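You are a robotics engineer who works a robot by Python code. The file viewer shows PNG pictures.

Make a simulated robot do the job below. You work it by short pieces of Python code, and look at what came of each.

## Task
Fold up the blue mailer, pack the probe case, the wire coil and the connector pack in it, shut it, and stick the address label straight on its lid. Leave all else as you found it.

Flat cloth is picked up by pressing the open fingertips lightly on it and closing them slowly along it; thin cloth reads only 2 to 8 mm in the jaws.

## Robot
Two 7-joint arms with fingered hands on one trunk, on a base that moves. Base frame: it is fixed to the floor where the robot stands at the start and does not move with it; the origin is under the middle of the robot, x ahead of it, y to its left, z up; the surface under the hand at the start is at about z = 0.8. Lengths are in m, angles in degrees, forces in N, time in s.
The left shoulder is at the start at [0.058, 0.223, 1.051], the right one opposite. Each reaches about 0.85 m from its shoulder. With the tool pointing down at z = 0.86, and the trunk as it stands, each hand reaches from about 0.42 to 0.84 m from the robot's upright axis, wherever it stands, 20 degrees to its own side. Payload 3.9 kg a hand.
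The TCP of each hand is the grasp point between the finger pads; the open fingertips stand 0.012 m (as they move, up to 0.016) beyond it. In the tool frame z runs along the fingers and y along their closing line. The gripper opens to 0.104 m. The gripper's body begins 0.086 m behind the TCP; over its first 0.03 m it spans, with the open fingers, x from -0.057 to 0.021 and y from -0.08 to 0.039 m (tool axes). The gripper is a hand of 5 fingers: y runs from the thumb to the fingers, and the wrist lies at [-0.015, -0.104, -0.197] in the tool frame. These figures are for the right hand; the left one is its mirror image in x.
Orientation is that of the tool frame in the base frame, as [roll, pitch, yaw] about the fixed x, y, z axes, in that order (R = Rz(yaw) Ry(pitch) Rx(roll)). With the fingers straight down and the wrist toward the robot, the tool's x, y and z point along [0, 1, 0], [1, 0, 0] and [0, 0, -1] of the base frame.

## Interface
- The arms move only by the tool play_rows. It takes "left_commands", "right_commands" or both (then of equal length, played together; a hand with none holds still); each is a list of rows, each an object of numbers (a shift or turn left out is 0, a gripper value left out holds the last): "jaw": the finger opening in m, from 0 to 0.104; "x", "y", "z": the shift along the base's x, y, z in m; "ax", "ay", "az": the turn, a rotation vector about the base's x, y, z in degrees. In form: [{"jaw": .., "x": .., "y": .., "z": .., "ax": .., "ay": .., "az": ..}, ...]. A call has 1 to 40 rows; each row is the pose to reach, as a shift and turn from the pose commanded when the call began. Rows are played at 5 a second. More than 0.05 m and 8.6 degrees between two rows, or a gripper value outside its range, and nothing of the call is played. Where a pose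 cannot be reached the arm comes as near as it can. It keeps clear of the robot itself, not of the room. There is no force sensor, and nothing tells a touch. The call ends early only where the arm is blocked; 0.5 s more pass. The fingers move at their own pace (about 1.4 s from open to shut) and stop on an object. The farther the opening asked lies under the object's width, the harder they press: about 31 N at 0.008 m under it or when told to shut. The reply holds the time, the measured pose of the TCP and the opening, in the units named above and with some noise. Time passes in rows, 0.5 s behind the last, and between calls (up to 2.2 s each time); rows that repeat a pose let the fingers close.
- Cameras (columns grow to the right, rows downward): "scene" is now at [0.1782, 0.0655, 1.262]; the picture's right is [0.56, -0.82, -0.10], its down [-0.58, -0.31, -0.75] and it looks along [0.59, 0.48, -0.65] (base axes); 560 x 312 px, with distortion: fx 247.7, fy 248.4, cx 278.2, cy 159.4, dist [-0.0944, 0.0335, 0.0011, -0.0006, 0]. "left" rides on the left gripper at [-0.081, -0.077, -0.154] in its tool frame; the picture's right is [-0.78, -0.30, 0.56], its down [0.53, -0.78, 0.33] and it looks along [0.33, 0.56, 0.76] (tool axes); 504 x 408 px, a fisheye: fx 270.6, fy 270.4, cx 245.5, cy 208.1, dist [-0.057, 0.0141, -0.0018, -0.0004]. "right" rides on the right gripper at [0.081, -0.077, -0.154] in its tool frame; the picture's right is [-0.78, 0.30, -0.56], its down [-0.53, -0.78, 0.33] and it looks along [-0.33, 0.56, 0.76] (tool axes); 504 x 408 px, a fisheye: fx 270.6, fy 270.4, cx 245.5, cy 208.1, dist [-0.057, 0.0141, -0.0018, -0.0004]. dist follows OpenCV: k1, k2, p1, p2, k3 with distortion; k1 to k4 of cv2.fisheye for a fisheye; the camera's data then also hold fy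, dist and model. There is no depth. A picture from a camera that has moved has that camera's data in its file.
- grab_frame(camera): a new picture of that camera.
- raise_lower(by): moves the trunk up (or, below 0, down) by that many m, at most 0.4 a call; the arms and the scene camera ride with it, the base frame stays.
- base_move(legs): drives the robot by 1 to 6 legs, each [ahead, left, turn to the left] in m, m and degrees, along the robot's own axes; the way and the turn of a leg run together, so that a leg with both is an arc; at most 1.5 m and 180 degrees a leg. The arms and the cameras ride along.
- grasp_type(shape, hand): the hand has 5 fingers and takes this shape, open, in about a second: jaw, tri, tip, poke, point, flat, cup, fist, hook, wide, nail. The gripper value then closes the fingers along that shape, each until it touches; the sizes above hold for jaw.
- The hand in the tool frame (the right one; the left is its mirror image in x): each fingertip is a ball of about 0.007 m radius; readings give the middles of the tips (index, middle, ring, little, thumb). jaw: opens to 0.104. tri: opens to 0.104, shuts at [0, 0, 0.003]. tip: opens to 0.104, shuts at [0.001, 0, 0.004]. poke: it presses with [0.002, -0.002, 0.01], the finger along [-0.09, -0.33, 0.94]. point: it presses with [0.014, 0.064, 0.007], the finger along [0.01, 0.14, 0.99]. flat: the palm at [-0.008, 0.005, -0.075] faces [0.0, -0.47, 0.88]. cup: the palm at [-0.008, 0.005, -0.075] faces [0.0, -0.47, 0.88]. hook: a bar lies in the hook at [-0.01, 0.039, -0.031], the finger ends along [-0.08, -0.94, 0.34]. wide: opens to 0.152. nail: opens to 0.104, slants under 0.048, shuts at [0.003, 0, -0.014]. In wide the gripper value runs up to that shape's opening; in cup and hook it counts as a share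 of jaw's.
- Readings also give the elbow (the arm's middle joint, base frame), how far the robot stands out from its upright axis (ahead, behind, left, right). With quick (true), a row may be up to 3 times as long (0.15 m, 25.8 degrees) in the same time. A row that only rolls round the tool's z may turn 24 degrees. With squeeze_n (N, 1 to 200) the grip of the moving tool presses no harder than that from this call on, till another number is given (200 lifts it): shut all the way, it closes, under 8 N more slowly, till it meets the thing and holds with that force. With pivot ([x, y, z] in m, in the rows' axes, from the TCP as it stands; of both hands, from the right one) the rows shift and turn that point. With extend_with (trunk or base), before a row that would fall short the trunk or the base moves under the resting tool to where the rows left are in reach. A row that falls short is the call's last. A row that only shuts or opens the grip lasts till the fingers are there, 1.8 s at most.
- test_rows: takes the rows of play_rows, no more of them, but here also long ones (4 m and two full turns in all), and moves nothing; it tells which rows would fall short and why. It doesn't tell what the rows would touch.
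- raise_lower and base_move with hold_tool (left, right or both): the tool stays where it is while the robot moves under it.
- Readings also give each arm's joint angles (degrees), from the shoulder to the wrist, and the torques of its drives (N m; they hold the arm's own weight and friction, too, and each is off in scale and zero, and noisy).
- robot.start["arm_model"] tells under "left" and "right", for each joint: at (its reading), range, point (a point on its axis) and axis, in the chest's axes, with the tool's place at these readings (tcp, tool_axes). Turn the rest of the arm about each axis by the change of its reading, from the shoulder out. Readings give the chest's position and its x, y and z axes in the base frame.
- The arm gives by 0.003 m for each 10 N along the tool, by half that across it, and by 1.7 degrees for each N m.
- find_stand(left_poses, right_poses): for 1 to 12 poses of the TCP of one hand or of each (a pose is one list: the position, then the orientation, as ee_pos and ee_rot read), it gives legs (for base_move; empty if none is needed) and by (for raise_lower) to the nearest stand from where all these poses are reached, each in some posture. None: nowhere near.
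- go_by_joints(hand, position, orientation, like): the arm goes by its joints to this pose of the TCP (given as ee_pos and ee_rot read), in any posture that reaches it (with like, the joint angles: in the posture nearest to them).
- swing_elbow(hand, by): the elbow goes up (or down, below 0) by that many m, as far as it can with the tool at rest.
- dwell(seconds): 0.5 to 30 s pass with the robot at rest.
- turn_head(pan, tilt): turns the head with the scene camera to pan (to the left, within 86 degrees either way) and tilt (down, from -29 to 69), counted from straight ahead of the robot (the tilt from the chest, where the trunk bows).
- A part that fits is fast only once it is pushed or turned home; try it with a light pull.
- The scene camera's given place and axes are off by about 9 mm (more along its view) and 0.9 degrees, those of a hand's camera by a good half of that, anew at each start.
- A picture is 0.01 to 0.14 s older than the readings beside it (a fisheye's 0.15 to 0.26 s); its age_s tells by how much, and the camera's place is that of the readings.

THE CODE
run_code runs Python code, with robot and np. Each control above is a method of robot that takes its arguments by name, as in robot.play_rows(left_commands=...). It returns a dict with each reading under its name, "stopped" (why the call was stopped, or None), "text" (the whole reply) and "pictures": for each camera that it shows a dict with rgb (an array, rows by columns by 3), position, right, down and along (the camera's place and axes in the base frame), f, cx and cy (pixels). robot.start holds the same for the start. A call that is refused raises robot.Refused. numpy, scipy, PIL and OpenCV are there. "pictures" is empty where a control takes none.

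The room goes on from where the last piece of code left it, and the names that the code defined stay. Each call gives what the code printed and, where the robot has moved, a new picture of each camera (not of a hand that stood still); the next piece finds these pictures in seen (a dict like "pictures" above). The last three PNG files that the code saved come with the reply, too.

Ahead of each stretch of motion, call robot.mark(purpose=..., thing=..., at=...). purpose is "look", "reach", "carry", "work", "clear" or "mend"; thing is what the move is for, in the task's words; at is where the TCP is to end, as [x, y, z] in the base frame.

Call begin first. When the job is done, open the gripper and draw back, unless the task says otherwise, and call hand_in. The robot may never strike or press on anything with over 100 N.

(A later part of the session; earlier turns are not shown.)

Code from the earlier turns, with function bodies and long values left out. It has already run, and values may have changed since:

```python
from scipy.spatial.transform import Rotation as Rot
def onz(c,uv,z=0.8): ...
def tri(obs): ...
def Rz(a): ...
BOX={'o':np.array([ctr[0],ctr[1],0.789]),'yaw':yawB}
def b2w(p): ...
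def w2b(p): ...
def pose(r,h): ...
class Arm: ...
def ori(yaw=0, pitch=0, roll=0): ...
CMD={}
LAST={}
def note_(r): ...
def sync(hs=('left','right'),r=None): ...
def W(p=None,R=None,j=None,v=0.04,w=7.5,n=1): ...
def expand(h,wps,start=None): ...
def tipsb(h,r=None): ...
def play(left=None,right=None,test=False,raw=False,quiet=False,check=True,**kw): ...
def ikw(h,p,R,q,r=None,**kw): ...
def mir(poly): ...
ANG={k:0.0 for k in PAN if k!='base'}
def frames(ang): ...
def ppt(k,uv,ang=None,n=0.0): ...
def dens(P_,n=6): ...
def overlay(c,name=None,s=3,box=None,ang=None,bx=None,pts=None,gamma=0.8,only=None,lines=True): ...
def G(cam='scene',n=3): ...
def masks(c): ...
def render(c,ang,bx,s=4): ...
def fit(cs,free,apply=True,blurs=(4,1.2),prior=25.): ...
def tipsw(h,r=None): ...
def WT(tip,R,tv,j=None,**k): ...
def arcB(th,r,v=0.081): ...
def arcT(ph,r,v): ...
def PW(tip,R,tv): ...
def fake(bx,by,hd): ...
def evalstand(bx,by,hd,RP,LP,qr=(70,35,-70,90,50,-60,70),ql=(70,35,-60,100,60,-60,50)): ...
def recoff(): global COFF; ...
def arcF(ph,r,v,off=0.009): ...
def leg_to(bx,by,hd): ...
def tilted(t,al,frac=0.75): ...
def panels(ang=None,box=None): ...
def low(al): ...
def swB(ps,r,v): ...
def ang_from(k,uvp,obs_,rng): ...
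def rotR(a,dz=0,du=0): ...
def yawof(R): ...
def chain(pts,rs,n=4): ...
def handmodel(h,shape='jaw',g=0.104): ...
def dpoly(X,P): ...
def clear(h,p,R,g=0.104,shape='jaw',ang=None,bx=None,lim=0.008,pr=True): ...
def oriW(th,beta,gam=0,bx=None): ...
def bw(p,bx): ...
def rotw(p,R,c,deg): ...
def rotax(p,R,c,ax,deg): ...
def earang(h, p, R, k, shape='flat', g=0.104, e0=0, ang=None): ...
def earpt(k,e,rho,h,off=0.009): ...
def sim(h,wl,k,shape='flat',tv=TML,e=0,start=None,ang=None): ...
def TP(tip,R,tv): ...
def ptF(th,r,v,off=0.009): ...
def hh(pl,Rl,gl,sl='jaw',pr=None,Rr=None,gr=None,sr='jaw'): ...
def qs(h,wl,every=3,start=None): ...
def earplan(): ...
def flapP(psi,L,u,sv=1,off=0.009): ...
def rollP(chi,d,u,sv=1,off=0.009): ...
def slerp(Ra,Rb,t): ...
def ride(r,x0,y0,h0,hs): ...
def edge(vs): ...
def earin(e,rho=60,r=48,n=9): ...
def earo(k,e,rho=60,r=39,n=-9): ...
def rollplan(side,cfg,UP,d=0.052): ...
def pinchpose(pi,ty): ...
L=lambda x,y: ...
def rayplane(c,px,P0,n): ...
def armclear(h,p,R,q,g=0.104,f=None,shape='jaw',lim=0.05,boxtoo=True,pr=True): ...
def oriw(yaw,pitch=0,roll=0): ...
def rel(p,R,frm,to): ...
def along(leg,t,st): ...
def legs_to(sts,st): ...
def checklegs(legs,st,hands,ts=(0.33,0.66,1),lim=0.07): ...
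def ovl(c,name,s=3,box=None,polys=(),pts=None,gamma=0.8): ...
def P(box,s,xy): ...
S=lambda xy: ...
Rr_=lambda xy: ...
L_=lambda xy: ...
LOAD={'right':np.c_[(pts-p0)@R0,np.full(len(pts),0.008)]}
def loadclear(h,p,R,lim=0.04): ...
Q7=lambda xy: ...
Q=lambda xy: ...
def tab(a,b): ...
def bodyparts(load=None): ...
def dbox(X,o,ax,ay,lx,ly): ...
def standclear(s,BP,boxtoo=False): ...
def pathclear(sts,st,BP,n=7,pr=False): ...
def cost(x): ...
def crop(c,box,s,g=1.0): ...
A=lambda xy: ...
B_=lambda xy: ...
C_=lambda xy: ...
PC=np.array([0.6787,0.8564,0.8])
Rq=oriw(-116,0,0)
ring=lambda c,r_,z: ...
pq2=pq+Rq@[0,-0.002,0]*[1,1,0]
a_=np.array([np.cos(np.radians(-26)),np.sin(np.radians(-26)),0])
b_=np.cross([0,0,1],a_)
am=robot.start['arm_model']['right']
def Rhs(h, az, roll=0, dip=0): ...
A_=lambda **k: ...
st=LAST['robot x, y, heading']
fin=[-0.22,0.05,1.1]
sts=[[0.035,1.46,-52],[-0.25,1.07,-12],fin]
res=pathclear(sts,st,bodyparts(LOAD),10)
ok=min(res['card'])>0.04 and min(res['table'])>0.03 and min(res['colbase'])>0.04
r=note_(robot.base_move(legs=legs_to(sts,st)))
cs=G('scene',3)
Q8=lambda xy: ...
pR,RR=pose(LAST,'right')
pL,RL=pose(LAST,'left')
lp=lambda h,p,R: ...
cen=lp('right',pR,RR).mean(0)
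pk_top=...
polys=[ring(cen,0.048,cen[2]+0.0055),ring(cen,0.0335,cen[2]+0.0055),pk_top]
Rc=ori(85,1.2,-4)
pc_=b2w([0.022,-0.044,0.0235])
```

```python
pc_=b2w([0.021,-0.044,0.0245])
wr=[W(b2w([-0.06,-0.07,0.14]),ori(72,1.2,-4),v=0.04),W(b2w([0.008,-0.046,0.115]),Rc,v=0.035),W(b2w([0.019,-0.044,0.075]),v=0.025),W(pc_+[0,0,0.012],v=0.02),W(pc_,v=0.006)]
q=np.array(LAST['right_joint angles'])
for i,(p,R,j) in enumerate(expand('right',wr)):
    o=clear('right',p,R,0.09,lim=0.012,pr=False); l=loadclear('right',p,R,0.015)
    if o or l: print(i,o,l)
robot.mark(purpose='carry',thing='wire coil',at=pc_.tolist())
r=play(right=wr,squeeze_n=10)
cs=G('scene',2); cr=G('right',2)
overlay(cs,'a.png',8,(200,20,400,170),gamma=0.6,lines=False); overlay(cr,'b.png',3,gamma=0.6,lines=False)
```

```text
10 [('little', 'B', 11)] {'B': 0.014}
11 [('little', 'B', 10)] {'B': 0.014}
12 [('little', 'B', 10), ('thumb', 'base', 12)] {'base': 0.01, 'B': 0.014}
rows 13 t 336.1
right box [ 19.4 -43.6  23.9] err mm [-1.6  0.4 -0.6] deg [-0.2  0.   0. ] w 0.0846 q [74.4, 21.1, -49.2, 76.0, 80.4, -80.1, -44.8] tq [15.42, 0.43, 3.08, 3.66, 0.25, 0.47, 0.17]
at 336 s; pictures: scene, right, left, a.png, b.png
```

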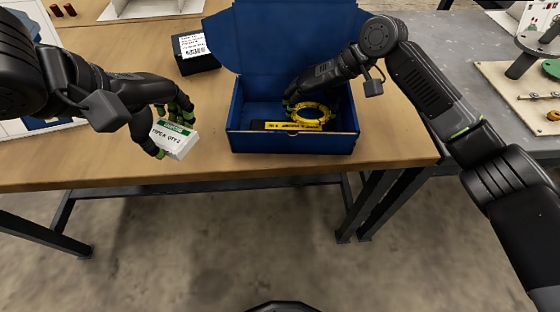

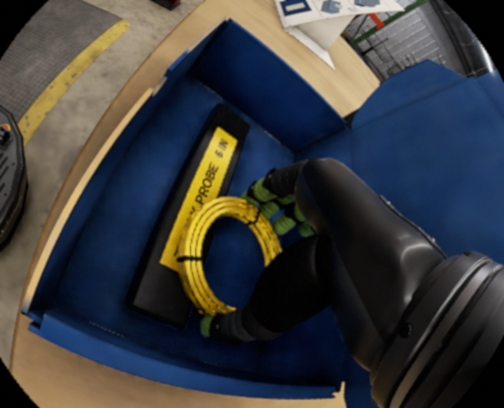

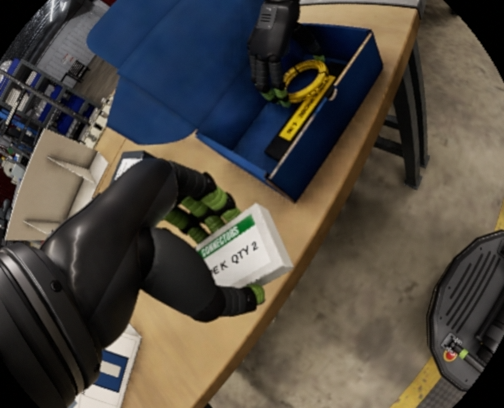

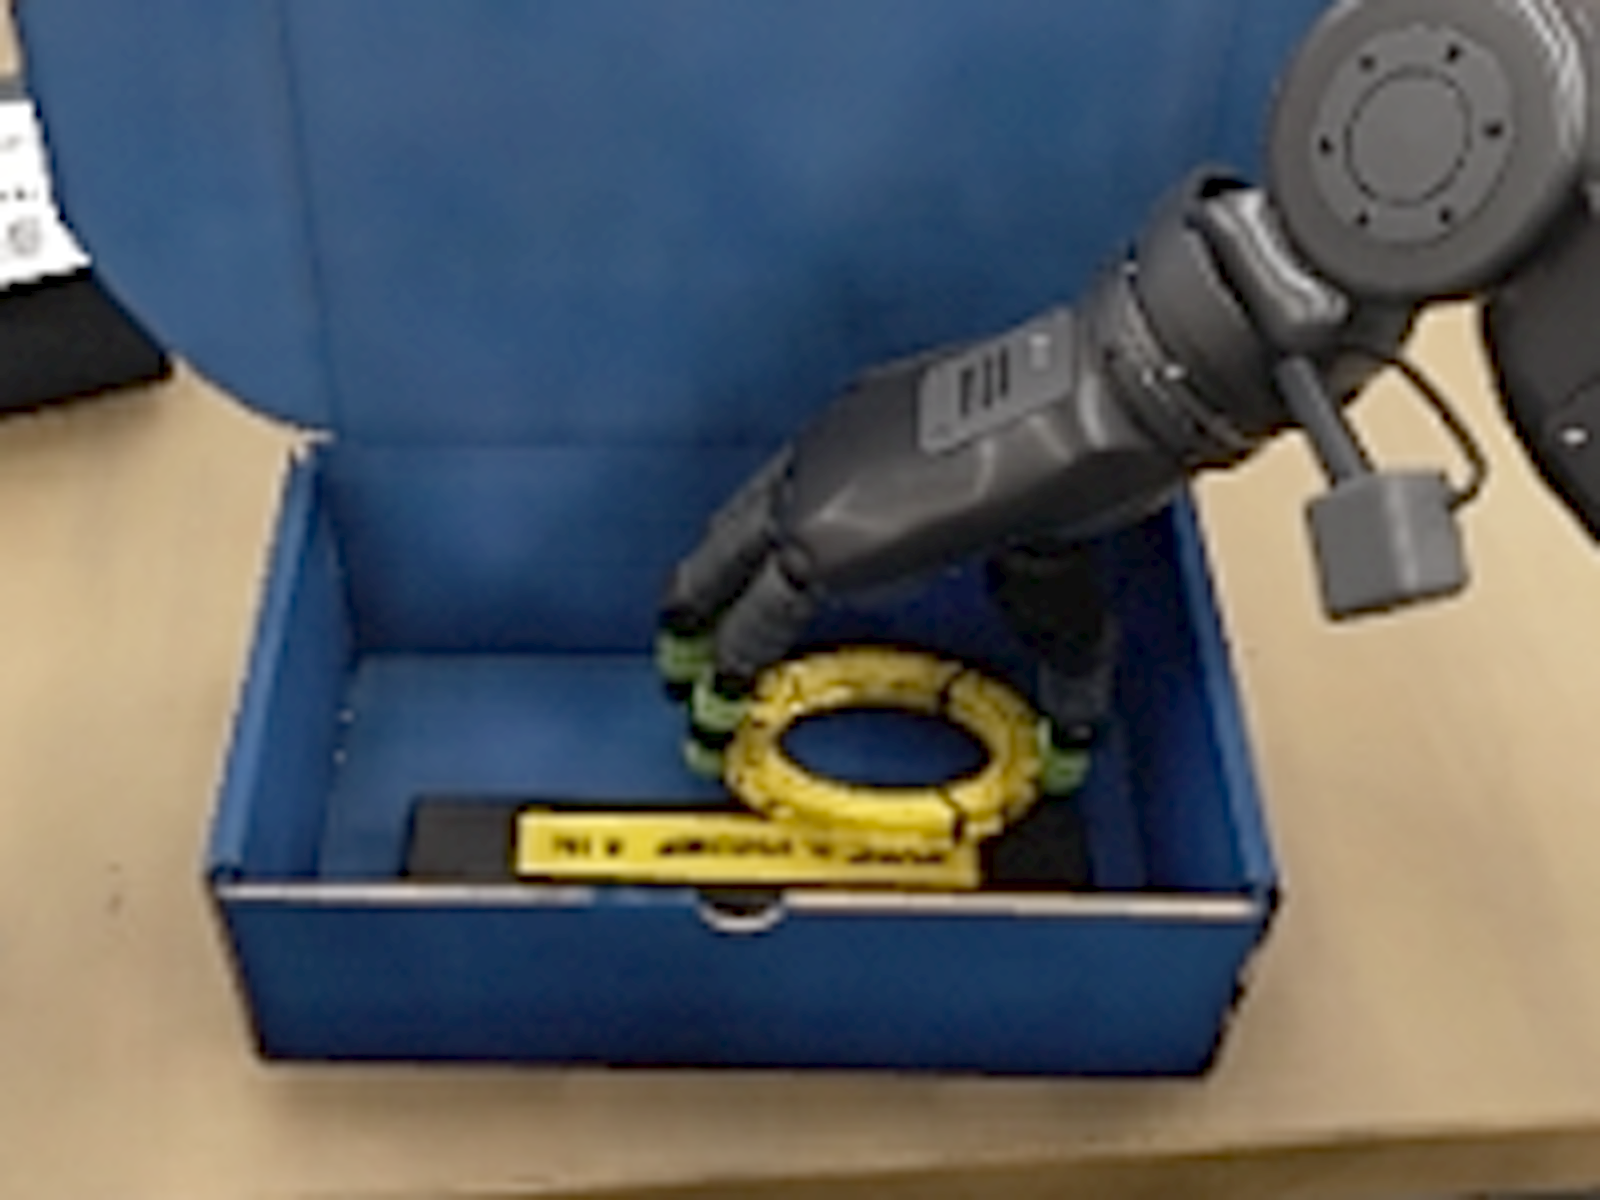

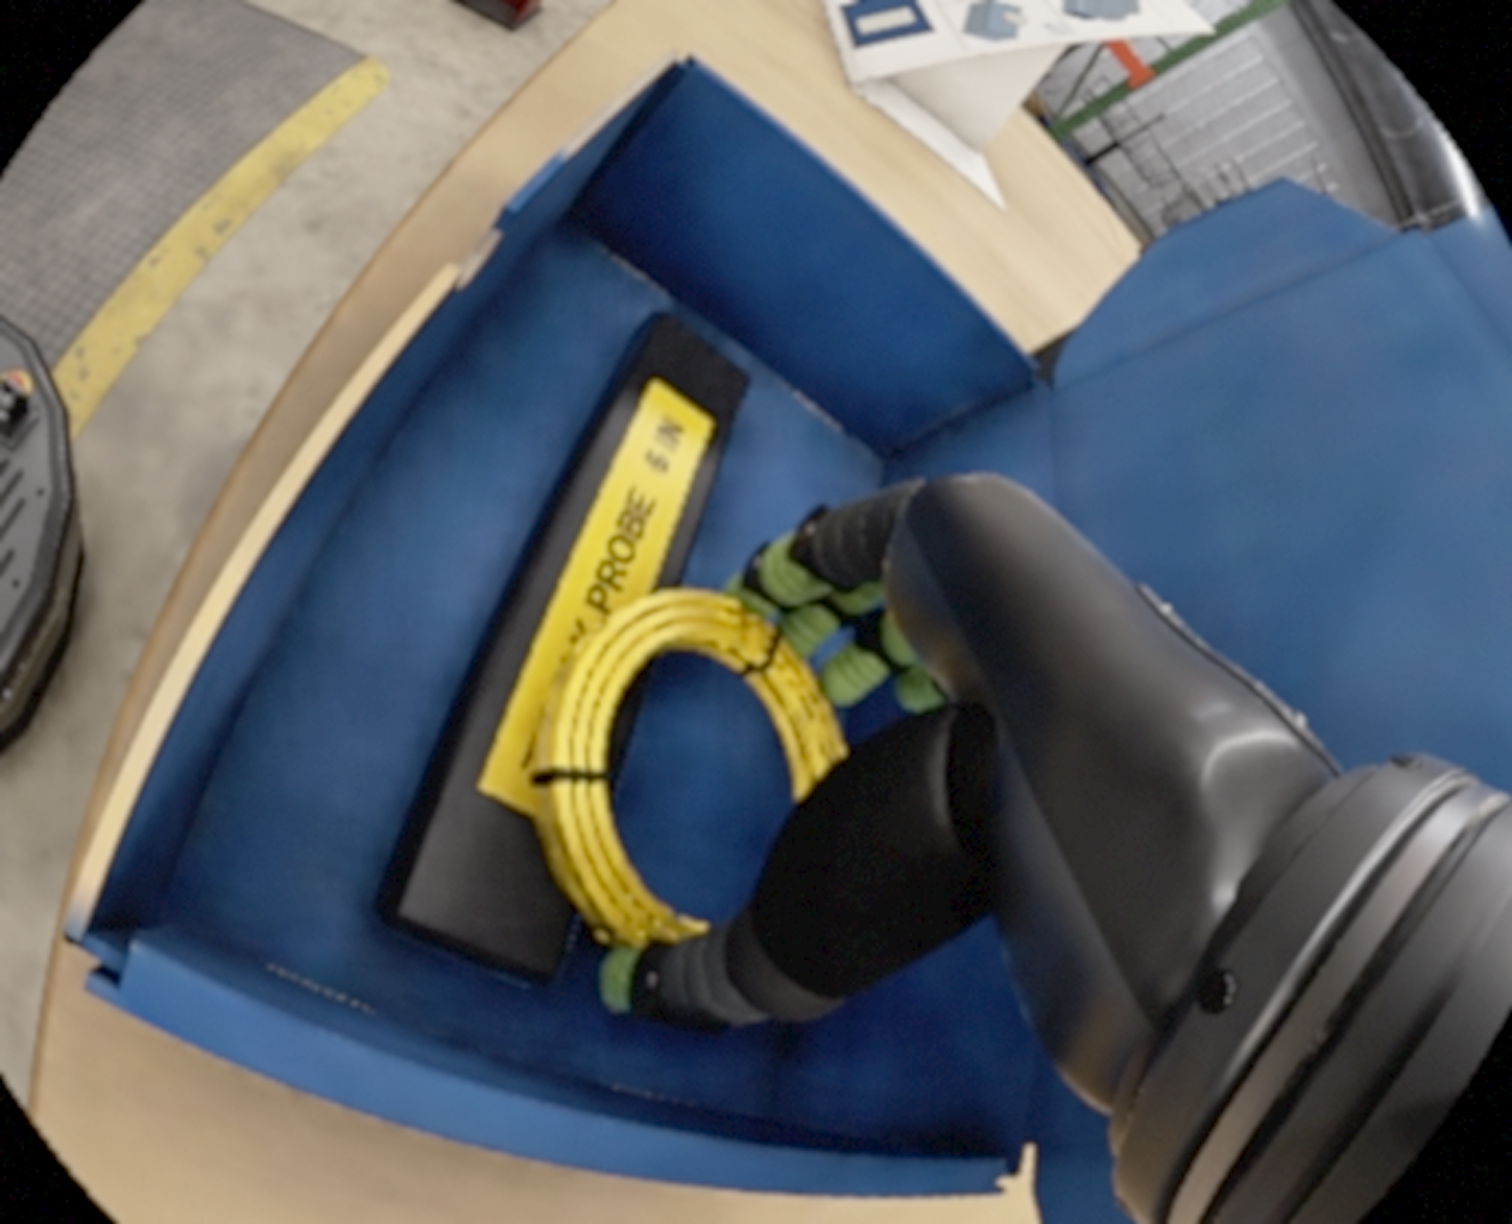

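```python
for a,b in (((518,811),(715,418)),((515,878),(652,380)),((977,886),(480,788))):
    X,e=tri([(cs,Q8(a)),(cr,Q(b))]); print(w2b(X).round(4),np.round(e,4))
RB=lambda:Rz(BOX['yaw'])
def pR_(k,ang): return RB()@frames(ang)[k][0]
A0=A_(B=90,lid=0,T=0,wR=0,wL=0)
def attach(k,ang,R0,slack=0):
    return pR_(k,ang)@pR_(k,A0).T@R0@Rot.from_euler('x',slack,degrees=True).as_matrix()
def flap_pose(T_,ld,dip,slack,v=-75,a=48):
    ang=A_(T=T_,lid=ld); return b2w(ppt('T',(317+a,v),ang)),attach('T',ang,Rhs('right',90,0,dip),slack),ang
print((RB().T@flap_pose(0,4,45,10)[1]).round(2))
lo,hi=np.array(am['range']).T
for dip in (0,30,45,60):
    for s0,s1 in ((0,0),(-15,12)):
        q=np.array(LAST['right_joint angles']); Rs=CMD['right'][1]; ps=b2w([0,-0.06,0.13])
        p1,R1,_=flap_pose(0,-1.3,dip,s0)
        for t in np.linspace(0,1,6): q,e,a,Ps=ikw('right',ps+(p1-ps)*t,slerp(Rs,R1,t),q,it=60)
        print('dip',dip,s0,s1,'rot',round(np.degrees(Rot.from_matrix(R1@Rs.T).magnitude())))
        for T_ in (0,25,50,75,103):
            p,R,ang=flap_pose(T_,min(14,-1.3+T_/2),dip,s0+(s1-s0)*T_/103,v=-75 if dip else -98)
            q,e,a,Ps=ikw('right',p,R,q,it=80)
            if T_ in (0,50,103): print('   ',T_,q.round(),'e%.3f'%e,Ps[3].round(2),'margin',round(min((q-lo).min(),(hi-q).min())))
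```

```text
[-0.0061  0.0632  0.0176] [0.0012 0.0012]
[-0.0288  0.0629  0.0148] [0.0008 0.0008]
[-0.03   -0.0687  0.0164] [0.0004 0.0004]
[[ 0.    0.98 -0.18]
 [ 0.71  0.12  0.7 ]
 [ 0.71 -0.12 -0.7 ]]
dip 0 0 0 rot 122
    0 [ 73.  32. -32.  78.  98. -45.  57.] e0.000 [ 0.13 -0.33  0.93] margin 55
    50 [ 50.  14.  -3.  83. 123. -57. -33.] e0.000 [ 0.09 -0.24  0.81] margin 37
    103 [  66.    6.    4.   47.  129. -102.  -94.] e0.000 [ 0.15 -0.2   0.88] margin 13
dip 0 -15 12 rot 130
    0 [ 72.  38. -39.  93.  66. -36.  93.] e0.000 [ 0.12 -0.35  0.93] margin 51
    50 [ 70.  44. -58.  84.  21.  43.  96.] e0.000 [ 0.09 -0.38  0.93] margin 60
    103 [ 77.  33. -56.  57.  -5.  82.  68.] e0.000 [ 0.14 -0.33  0.94] margin 33
dip 30 0 0 rot 105
    0 [ 94.  32. -50.  72.  90. -62.  57.] e0.000 [ 0.16 -0.32  1.02] margin 53
    50 [ 63.  48. -47. 108.  52.  -1.  45.] e0.000 [ 0.07 -0.4   0.92] margin 36
    103 [ 57.  34. -46.  79.  13.  58.  36.] e0.000 [ 0.09 -0.33  0.86] margin 57
dip 30 -15 12 rot 111
    0 [ 90.  36. -52.  87.  67. -55.  80.] e0.000 [ 0.15 -0.34  1.01] margin 57
    50 [ 59.  46. -43. 109.  40.  -1.  55.] e0.000 [ 0.06 -0.39  0.9 ] margin 35
    103 [ 58.  41. -47.  89.   9.  43.  40.] e0.000 [ 0.08 -0.37  0.88] margin 55
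dip 45 0 0 rot 97
    0 [103.  29. -59.  66.  87. -70.  54.] e0.000 [ 0.17 -0.3   1.07] margin 45
    50 [ 56.  42. -36. 118.  20. -24.  62.] e0.000 [ 0.07 -0.37  0.88] margin 26
    103 [ 46.  30. -37.  89.  16.  46.  19.] e0.000 [ 0.06 -0.32  0.82] margin 53
dip 45 -15 12 rot 102
    0 [ 99.  33. -59.  84.  68. -63.  72.] e0.000 [ 0.16 -0.33  1.05] margin 52
    50 [ 55.  41. -35. 118.  16. -23.  64.] e0.000 [ 0.07 -0.37  0.87] margin 26
    103 [ 44.  35. -35.  99.  12.  29.  25.] e0.000 [ 0.04 -0.34  0.83] margin 45
dip 60 0 0 rot 92
    0 [112.  24. -68.  60.  86. -76.  49.] e0.000 [ 0.17 -0.28  1.11] margin 39
    50 [ 61.  39. -41. 124.   4. -45.  68.] e0.000 [ 0.09 -0.36  0.89] margin 20
    103 [ 37.  22. -30.  95.  20.  39.   1.] e0.000 [ 0.03 -0.28  0.78] margin 45
dip 60 -15 12 rot 95
    0 [107.  30. -66.  79.  67. -70.  65.] e0.000 [ 0.17 -0.31  1.09] margin 45
    50 [ 59.  38. -40. 124.   1. -44.  68.] e0.000 [ 0.08 -0.36  0.88] margin 20
    103 [ 32.  19. -21. 106.   3.  18.  16.] e0.000 [ 0.01 -0.27  0.76] margin 38
at 336 s; pictures: none, as the robot has not moved
```

```python
DIP=30
pf,Rf,_=flap_pose(0,ANG['lid'],DIP,-8,v=-82,a=48)
pre=pf-0.075*Rf[:,2]
Rs=CMD['right'][1]
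wr=[W(j=0.104),W(b2w([0.019,-0.044,0.045]),v=0.02),W(b2w([0.012,-0.047,0.10]),v=0.03),W(b2w([-0.005,-0.085,0.16]),slerp(Rs,Rf,0.22),0.09),W(b2w([0.0,-0.15,0.25]),slerp(Rs,Rf,0.6),0.065),W(pre+RB()@[-0.045,-0.015,0.0],slerp(Rs,Rf,0.9),0.045),W(pre,Rf,0.04,v=0.025)]
Rq_=ori(0,0,0); pq_=b2w([-0.009,0.046,0.0295])
wl_=[W(n=5),W(b2w([-0.09,0.12,0.145]),ori(-10,0,0),n=4),W(b2w([-0.02,0.055,0.12]),Rq_,v=0.035),W(b2w([-0.009,0.046,0.08]),v=0.025),W(pq_+[0,0,0.01],v=0.02),W(pq_,v=0.005)]
er=expand('right',wr); el=expand('left',wl_); print(len(er),len(el)); m=9
for i in range(max(len(er),len(el))):
    a=er[min(i,len(er)-1)]; b=el[min(i,len(el)-1)]
    o=clear('right',*a,lim=0.014,pr=False); o2=clear('left',b[0],b[1],0.062,lim=0.014,pr=False); l=loadclear('left',b[0],b[1],0.02)
    d=hh(b[0],b[1],0.05,'jaw',a[0],a[1],a[2]); m=min(m,d)
    if o or o2 or l: print(i,o,o2,l)
print('hands',m); qs('right',wr,4); _=play(left=wl_,right=wr,test=True)
```

```text
22 19
0 [('index', 'base', 13), ('middle', 'base', 13), ('little', 'B', 9), ('little', 'lid', 13), ('thumb', 'base', 12), ('thumb', 'eBR', 14), ('thumb', 'sR', 11), ('thumb', 'iR', 11)] [] {}
1 [('little', 'B', 11), ('little', 'lid', 13), ('thumb', 'sR', 11), ('thumb', 'iR', 11)] [] {}
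2 [('little', 'B', 13), ('thumb', 'sR', 11), ('thumb', 'iR', 11)] [] {}
3 [('thumb', 'sR', 11), ('thumb', 'iR', 11)] [] {}
18 [] [] {'base': 0.016}
19 [] [] {'base': 0.016}
20 [] [] {'base': 0.016}
21 [] [] {'base': 0.016}
hands 0.108
0 [ 83.  26. -65.  76.  93. -71. -44.] 0.0
4 [ 93.  28. -69.  78. 100. -74. -39.] 0.0
8 [ 92.  37. -60.  85. 104. -73. -19.] 0.0
12 [ 89.  45. -50.  87. 105. -70.   4.] 0.0
16 [ 90.  47. -45.  86. 101. -67.  29.] 0.0
20 [ 94.  43. -47.  80.  91. -64.  55.] 0.0
21 [ 95.  40. -48.  77.  87. -63.  60.] 0.0
22 rows: every row is in reach
left fingertips at the last pose, as now bent (base frame): [[0.392, 0.098, 0.823], [0.392, 0.115, 0.824], [0.391, 0.131, 0.827], [0.389, 0.147, 0.839], [0.331, 0.102, 0.824]]
right fingertips at the last pose, as now bent (base frame): [[0.53, -0.086, 1.118], [0.527, -0.095, 1.103], [0.52, -0.106, 1.091], [0.52, -0.127, 1.085], [0.427, -0.081, 1.115]]
at 336 s; pictures: scene
```

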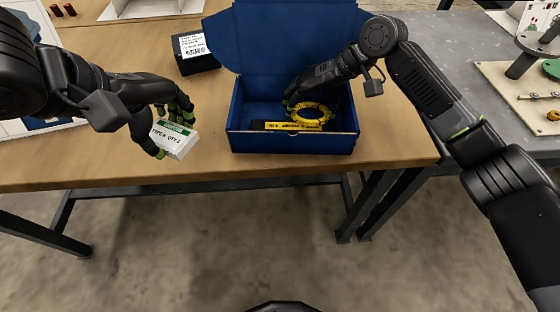

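```python
robot.mark(purpose='carry',thing='connector pack',at=pq_.tolist())
r=play(left=[W()]+wl_,right=[W(j=0.104),W(j=0.104)]+wr[1:],squeeze_n=12)
cs=G('scene',2); cr=G('right',2); cl=G('left',2)
overlay(cs,'a.png',8,(200,20,400,170),gamma=0.6,lines=False); overlay(cl,'b.png',3,gamma=0.6,lines=False); overlay(cr,'c.png',3,gamma=0.7)
```

```text
rows 23 t 342.2
left box [-9.8 47.2 31.3] err mm [-0.8  1.2  1.8] deg [ 0.2 -0.1 -0. ] w 0.0454 q [80.8, 23.1, -69.7, 102.9, 38.2, -93.3, 68.4] tq [13.76, 0.07, 4.4, 1.25, -0.47, 0.05, -0.09]
right box [  99.9 -145.9  316. ] err mm [-0.7  0.5 -4.5] deg [-0.2  0.3  0. ] w 0.041 q [87.2, 33.9, -32.0, 78.3, 76.8, -70.8, 59.3] tq [17.38, 2.23, 4.29, 3.12, 0.07, 1.51, 0.12]
at 342 s; pictures: scene, right, left, a.png, b.png, c.png
```

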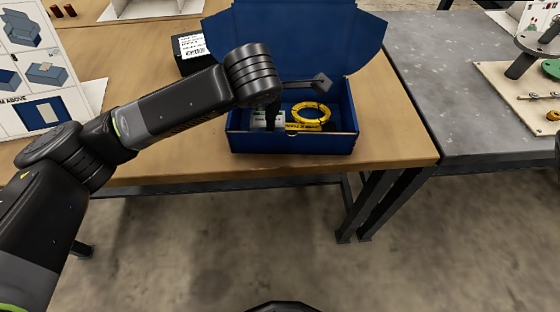

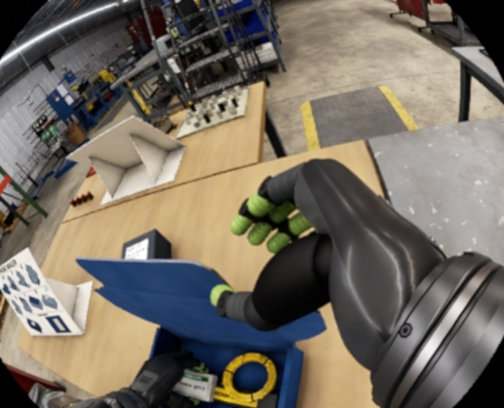

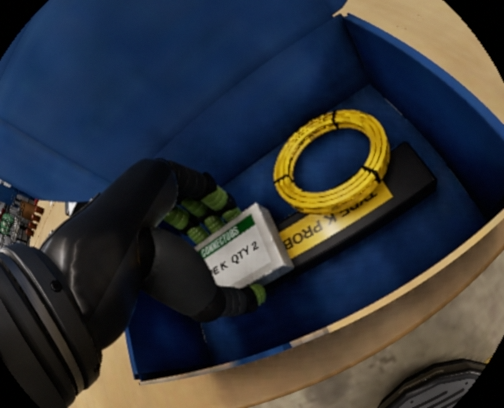

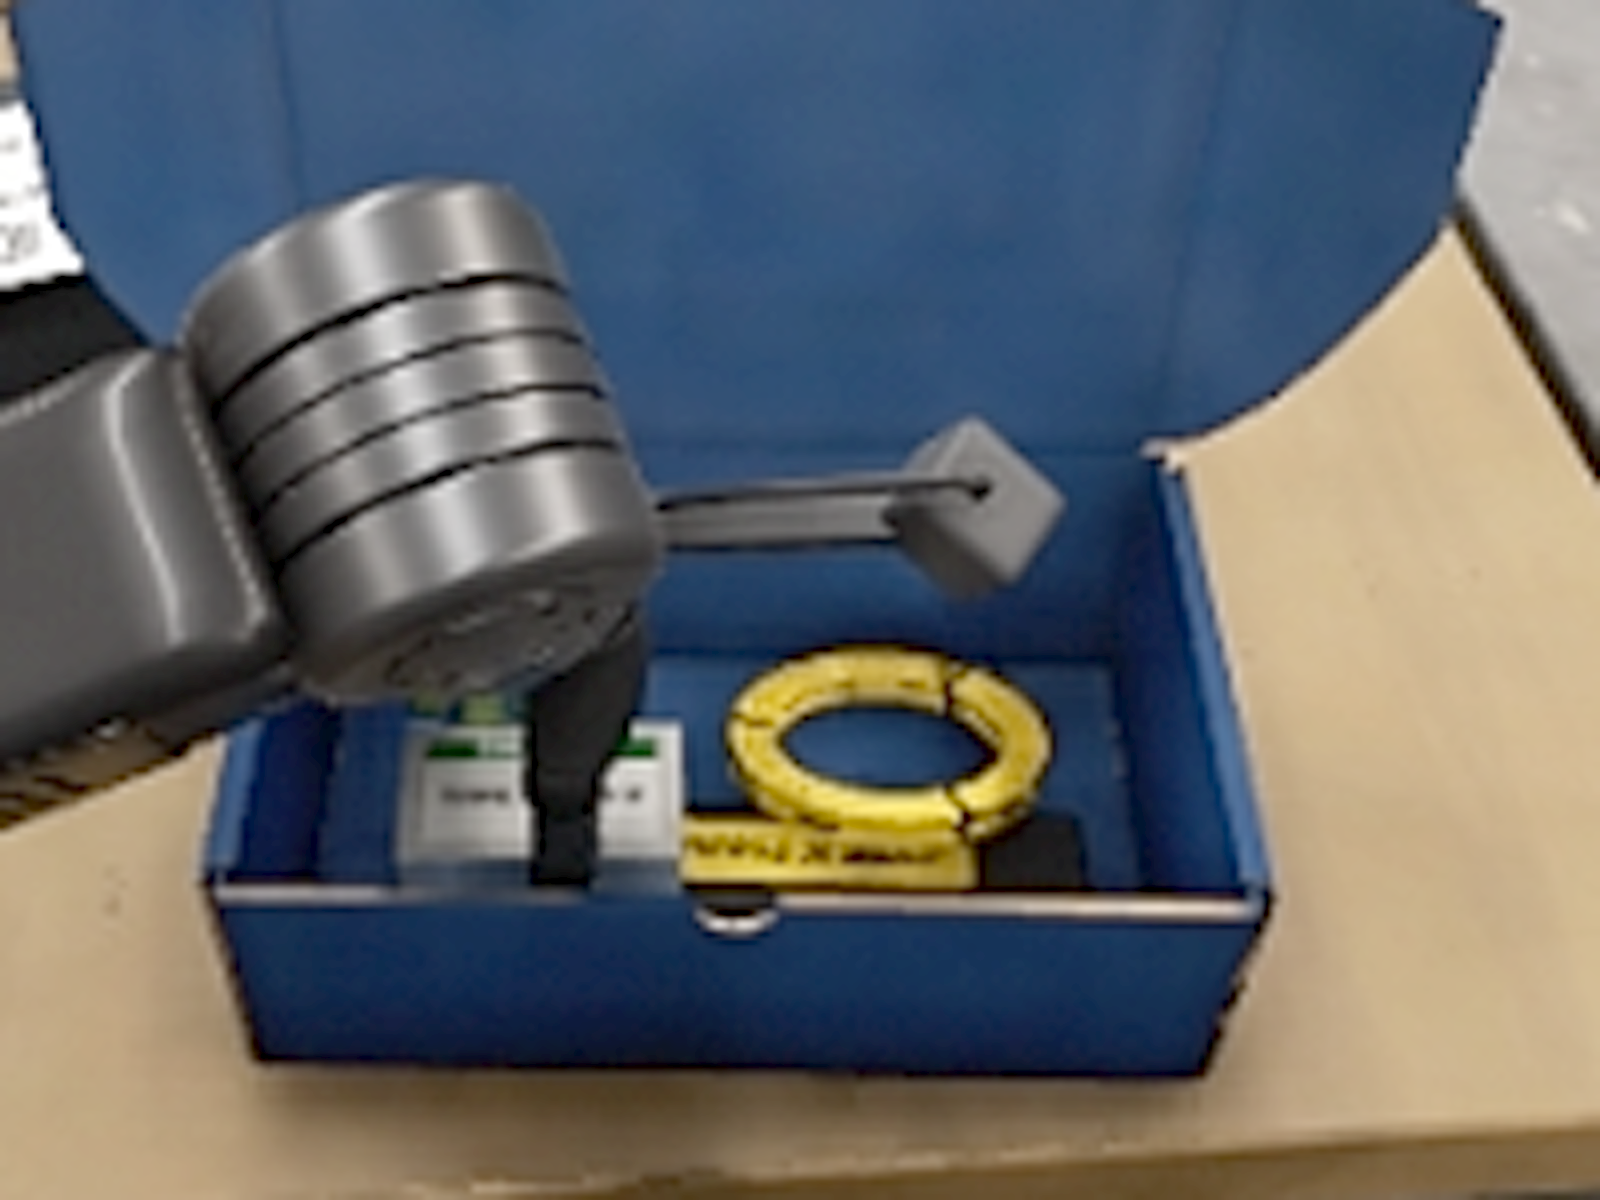

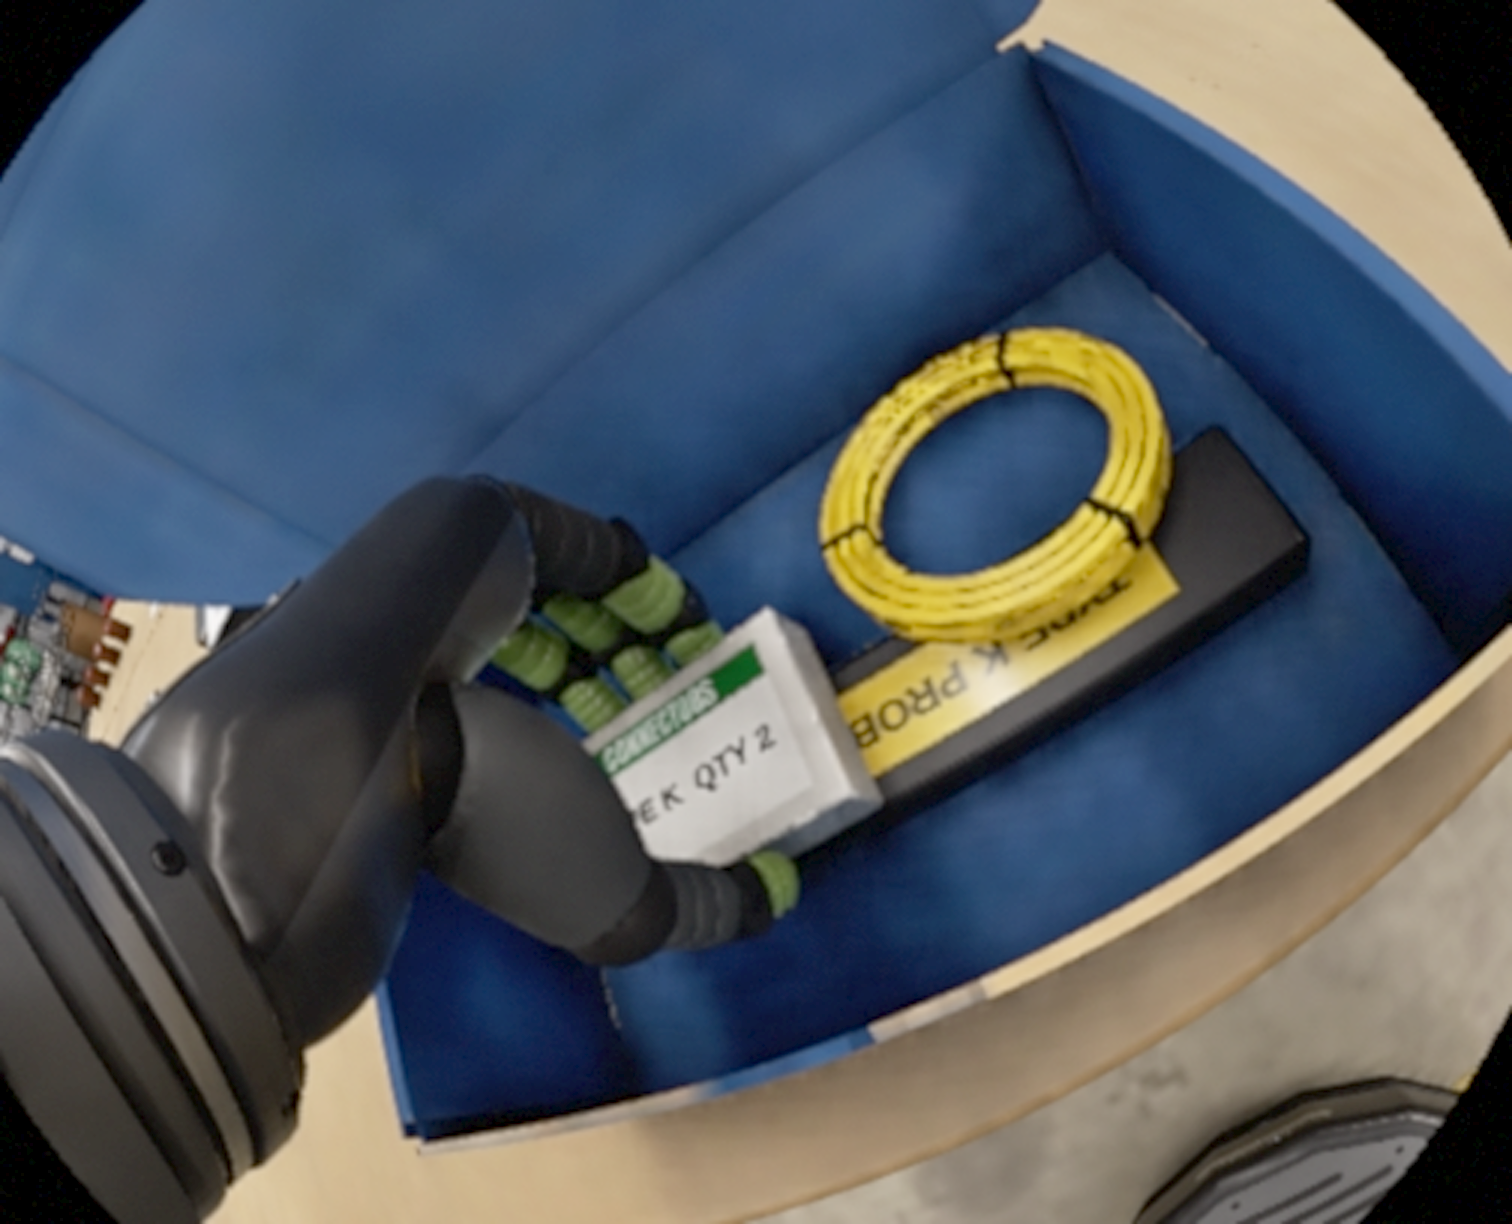

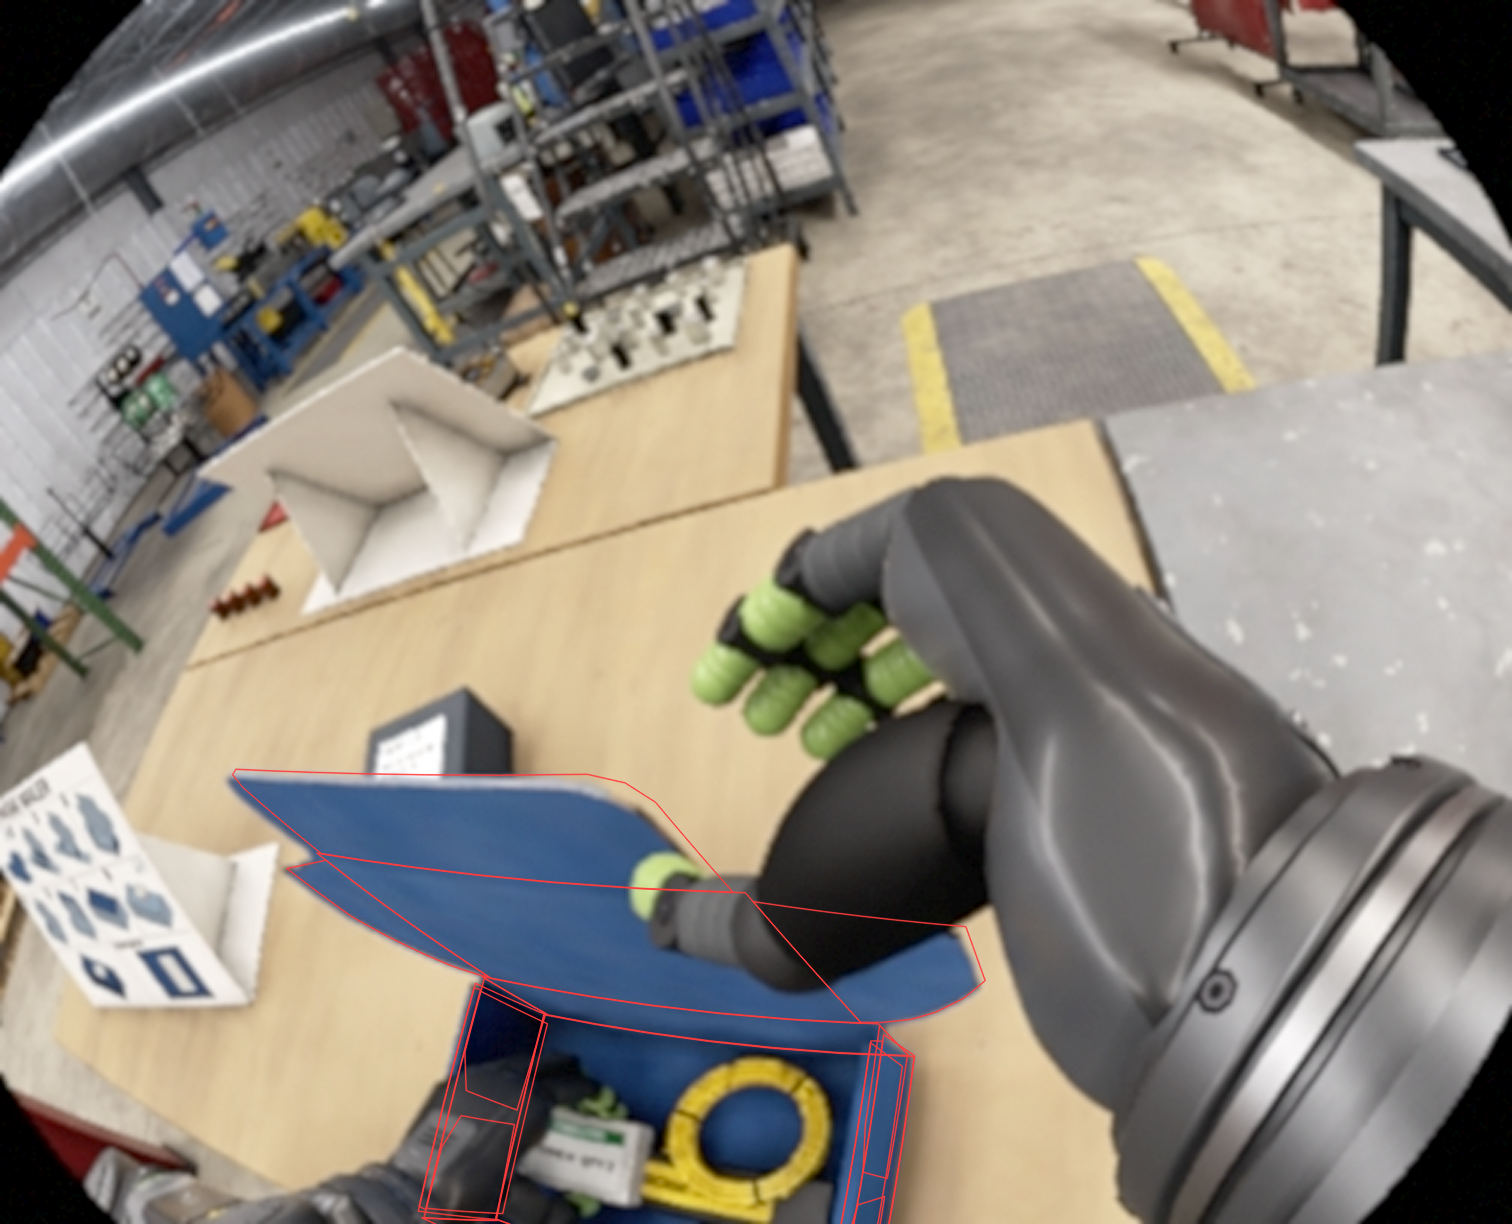

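```python
ANG['lid']=-0.5
def wing_pose(h,phi,ld,dip,slack,s=112,w=55,**k):
    kk='wR' if h=='right' else 'wL'; sg=-1 if h=='right' else 1
    ang=A_(wR=phi,wL=phi,lid=ld,**k); return b2w(ppt(kk,(160+s,sg*(119+w)),ang)),attach(kk,ang,Rhs(h,90,0,dip),slack),ang
WSEQ=[(0,0,33,-22),(12,6,33,-18),(30,7,33,-9),(55,7,33,4),(80,8,35,17),(97,12,37,25),(97,24,42,25),(97,37,46,25)]
q={h:np.array([60,45,-45,95,55,-30,75.]) for h in ('left','right')}
for phi,ld,dip,sl in WSEQ:
    P_={h:wing_pose(h,phi,ld,dip,sl,T=67) for h in q}
    for h in q: q[h],e,a,Ps=ikw(h,P_[h][0],P_[h][1],q[h],it=80)
    o=[x for x in clear('right',P_['right'][0],P_['right'][1],0.005,ang=P_['right'][2],lim=0.015,pr=False)]
    print(phi,ld,(w2b(P_['right'][0])*1000).round(),q['right'].round(),Ps[3].round(2),'hh',hh(P_['left'][0],P_['left'][1],0.005,'jaw',P_['right'][0],P_['right'][1],0.005),o)
print('flap')
for T_ in (0,25,50,75,103):
    p,R,ang=flap_pose(T_,min(13,-0.5+T_/2),DIP,-8+16*T_/103,v=-82); print(T_,end=''); clear('right',p,R,0.005,ang=ang,lim=0.02)
pwl,Rwl,_=wing_pose('left',0,-0.5,33,-22); prel=pwl-0.065*Rwl[:,2]
Rs=CMD['left'][1]
wl_=[W(pq_-[0,0,0.0015]),W(j=0.064),W(b2w([-0.009,0.046,0.05]),v=0.02),W(b2w([-0.015,0.055,0.11]),slerp(Rs,Rwl,0.08),v=0.035),W(b2w([-0.02,0.13,0.165]),slerp(Rs,Rwl,0.45),0.055),W(b2w([0.02,0.215,0.21]),slerp(Rs,Rwl,0.85),0.045),W(prel,Rwl,0.04,v=0.03)]
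for i,a in enumerate(expand('left',wl_)):
    o=clear('left',*a,lim=0.016,pr=False)
    if o: print(i,o)
print('wait'); clear('left',prel,Rwl,0.04,ang=A_(lid=16,T=100),lim=0.03); qs('left',wl_,4)
```

```text
0 0 [  96. -174.  190.] [ 70.  48. -42.  98.  59. -47.  75.] [ 0.08 -0.4   0.94] hh 0.324 [('index', 'wR', 1), ('middle', 'wR', 2), ('ring', 'wR', 1), ('thumb', 'wR', 0)]
12 6 [  73. -173.  190.] [ 62.  47. -36. 110.  38. -53.  92.] [ 0.07 -0.4   0.91] hh 0.319 [('index', 'wR', 1), ('middle', 'wR', 2), ('ring', 'wR', 1), ('thumb', 'wR', 1)]
30 7 [  55. -167.  189.] [ 62.  44. -36. 118.  27. -69. 106.] [ 0.08 -0.39  0.9 ] hh 0.304 [('index', 'wR', 1), ('middle', 'wR', 2), ('ring', 'wR', 1), ('thumb', 'wR', 2)]
55 7 [  37. -151.  188.] [ 65.  36. -40. 122.  17. -91. 120.] [ 0.11 -0.35  0.9 ] hh 0.257 [('index', 'wR', 1), ('middle', 'wR', 1), ('ring', 'wR', 1), ('thumb', 'wR', 2)]
80 8 [  26. -129.  187.] [  61.   17.  -34.  120.   -1. -110.  120.] [ 0.13 -0.25  0.86] hh 0.15 [('index', 'wR', 0), ('middle', 'wR', -1), ('ring', 'wR', 1), ('thumb', 'wR', 1)]
97 12 [  19. -112.  182.] [  58.    8.  -35.  119.  -16. -115.  124.] [ 0.13 -0.2   0.84] hh 0.067 [('index', 'wR', -1), ('middle', 'wR', -2), ('ring', 'wR', 0), ('thumb', 'wR', -2)]
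97 24 [  -1. -112.  165.] [  45.    3.  -32.  125.  -30. -104.  120.] [ 0.08 -0.17  0.79] hh 0.07 [('index', 'wR', -1), ('middle', 'wR', -2), ('ring', 'wR', 0), ('thumb', 'wR', -2)]
97 37 [ -19. -112.  143.] [ 28.  -4. -28. 129. -43. -82. 117.] [-0.01 -0.13  0.74] hh 0.072 [('index', 'wR', -1), ('middle', 'wR', -2), ('ring', 'wR', 1), ('thumb', 'wR', -2)]
flap
0   index-T:1 middle-T:1 ring-lid:18 ring-T:1 little-lid:12 little-wR:19 little-T:0 thumb-T:2
25   index-T:1 middle-T:1 ring-lid:17 ring-T:1 little-lid:12 little-wR:19 little-T:0 thumb-T:2
50   index-T:1 middle-T:1 ring-lid:17 ring-T:1 little-lid:13 little-wR:19 little-T:1 thumb-T:2
75   index-T:1 middle-T:1 ring-lid:17 ring-T:1 little-lid:13 little-wR:18 little-T:2 thumb-T:2
103   index-T:0 middle-T:0 ring-lid:16 ring-T:1 little-lid:13 little-wR:16 little-T:3 thumb-T:2
0 [('index', 'base', 15), ('middle', 'base', 14)]
1 [('index', 'base', 15), ('middle', 'base', 14)]
wait
   thumb-wL:25
0 [ 94.  26. -86. 103.  49. -84.  79.] 0.0
4 [105.  28. -91. 105.  58. -81.  82.] 0.0
8 [ 95.  51. -69. 118.  60. -72.  82.] 0.0
12 [ 73.  62. -43. 112.  68. -54.  75.] 0.0
14 [ 71.  55. -39. 100.  69. -49.  71.] 0.0
at 342 s; pictures: none, as the robot has not moved
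```

```python
pwl,Rwl,_=wing_pose('left',0,-0.5,25,-22); prel=pwl-0.065*Rwl[:,2]; Rs=CMD['left'][1]
wl_=[W(pq_-[0,0,0.0015]),W(j=0.064),W(j=0.064),W(b2w([-0.009,0.046,0.05]),v=0.02),W(b2w([-0.015,0.055,0.11]),slerp(Rs,Rwl,0.08),v=0.035),W(b2w([-0.02,0.13,0.165]),slerp(Rs,Rwl,0.45),0.055),W(b2w([0.02,0.215,0.205]),slerp(Rs,Rwl,0.85),0.045),W(prel,Rwl,0.04,v=0.03)]
pf,Rf,_=flap_pose(0,ANG['lid'],DIP,-8,v=-82,a=48)
wr=[W(n=7),W(pf-0.02*Rf[:,2]+[0,0,0.002],Rf,0.032,v=0.018),W(pf+[0,0,0.002],j=0.02,v=0.01),W(j=0.001,n=4)]
robot.mark(purpose='reach',thing='mailer tuck flap and wings',at=pf.tolist())
r=play(left=wl_,right=wr,squeeze_n=15)
r=note_(robot.turn_head(pan=0,tilt=30))
cs=G('scene',2); cr=G('right',2); cl=G('left',2)
overlay(cs,'a.png',6,(170,10,420,230),gamma=0.6); overlay(cl,'b.png',3,gamma=0.6); overlay(cr,'c.png',3,gamma=0.7); print(tipsb('right'))
```

```text
rows 17 t 347.8
left box [ 74.2 228.2 215.3] err mm [-0.7 -0.4 -2.2] deg [ 0.3  0.4 -0.1] w 0.041 q [61.2, 52.5, -28.4, 101.1, 67.9, -46.9, 71.7] tq [14.14, 5.66, 6.0, 2.12, -0.03, 1.12, -0.13]
right box [103.7 -82.1 281.5] err mm [-0.9 -0.1 -3.3] deg [-0.2  0.3  0.3] w 0.0 q [84.2, 30.0, -36.6, 82.8, 70.6, -64.6, 65.4] tq [18.05, 1.13, 5.03, 3.93, 0.06, 1.69, 0.13]
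[[ 0.1096 -0.0757  0.2849]
 [ 0.1085 -0.0866  0.2705]
 [ 0.1045 -0.0962  0.2563]
 [ 0.1036 -0.1137  0.2503]
 [ 0.0957 -0.0782  0.2793]]
at 349 s; pictures: scene, right, left, a.png, b.png, c.png
```

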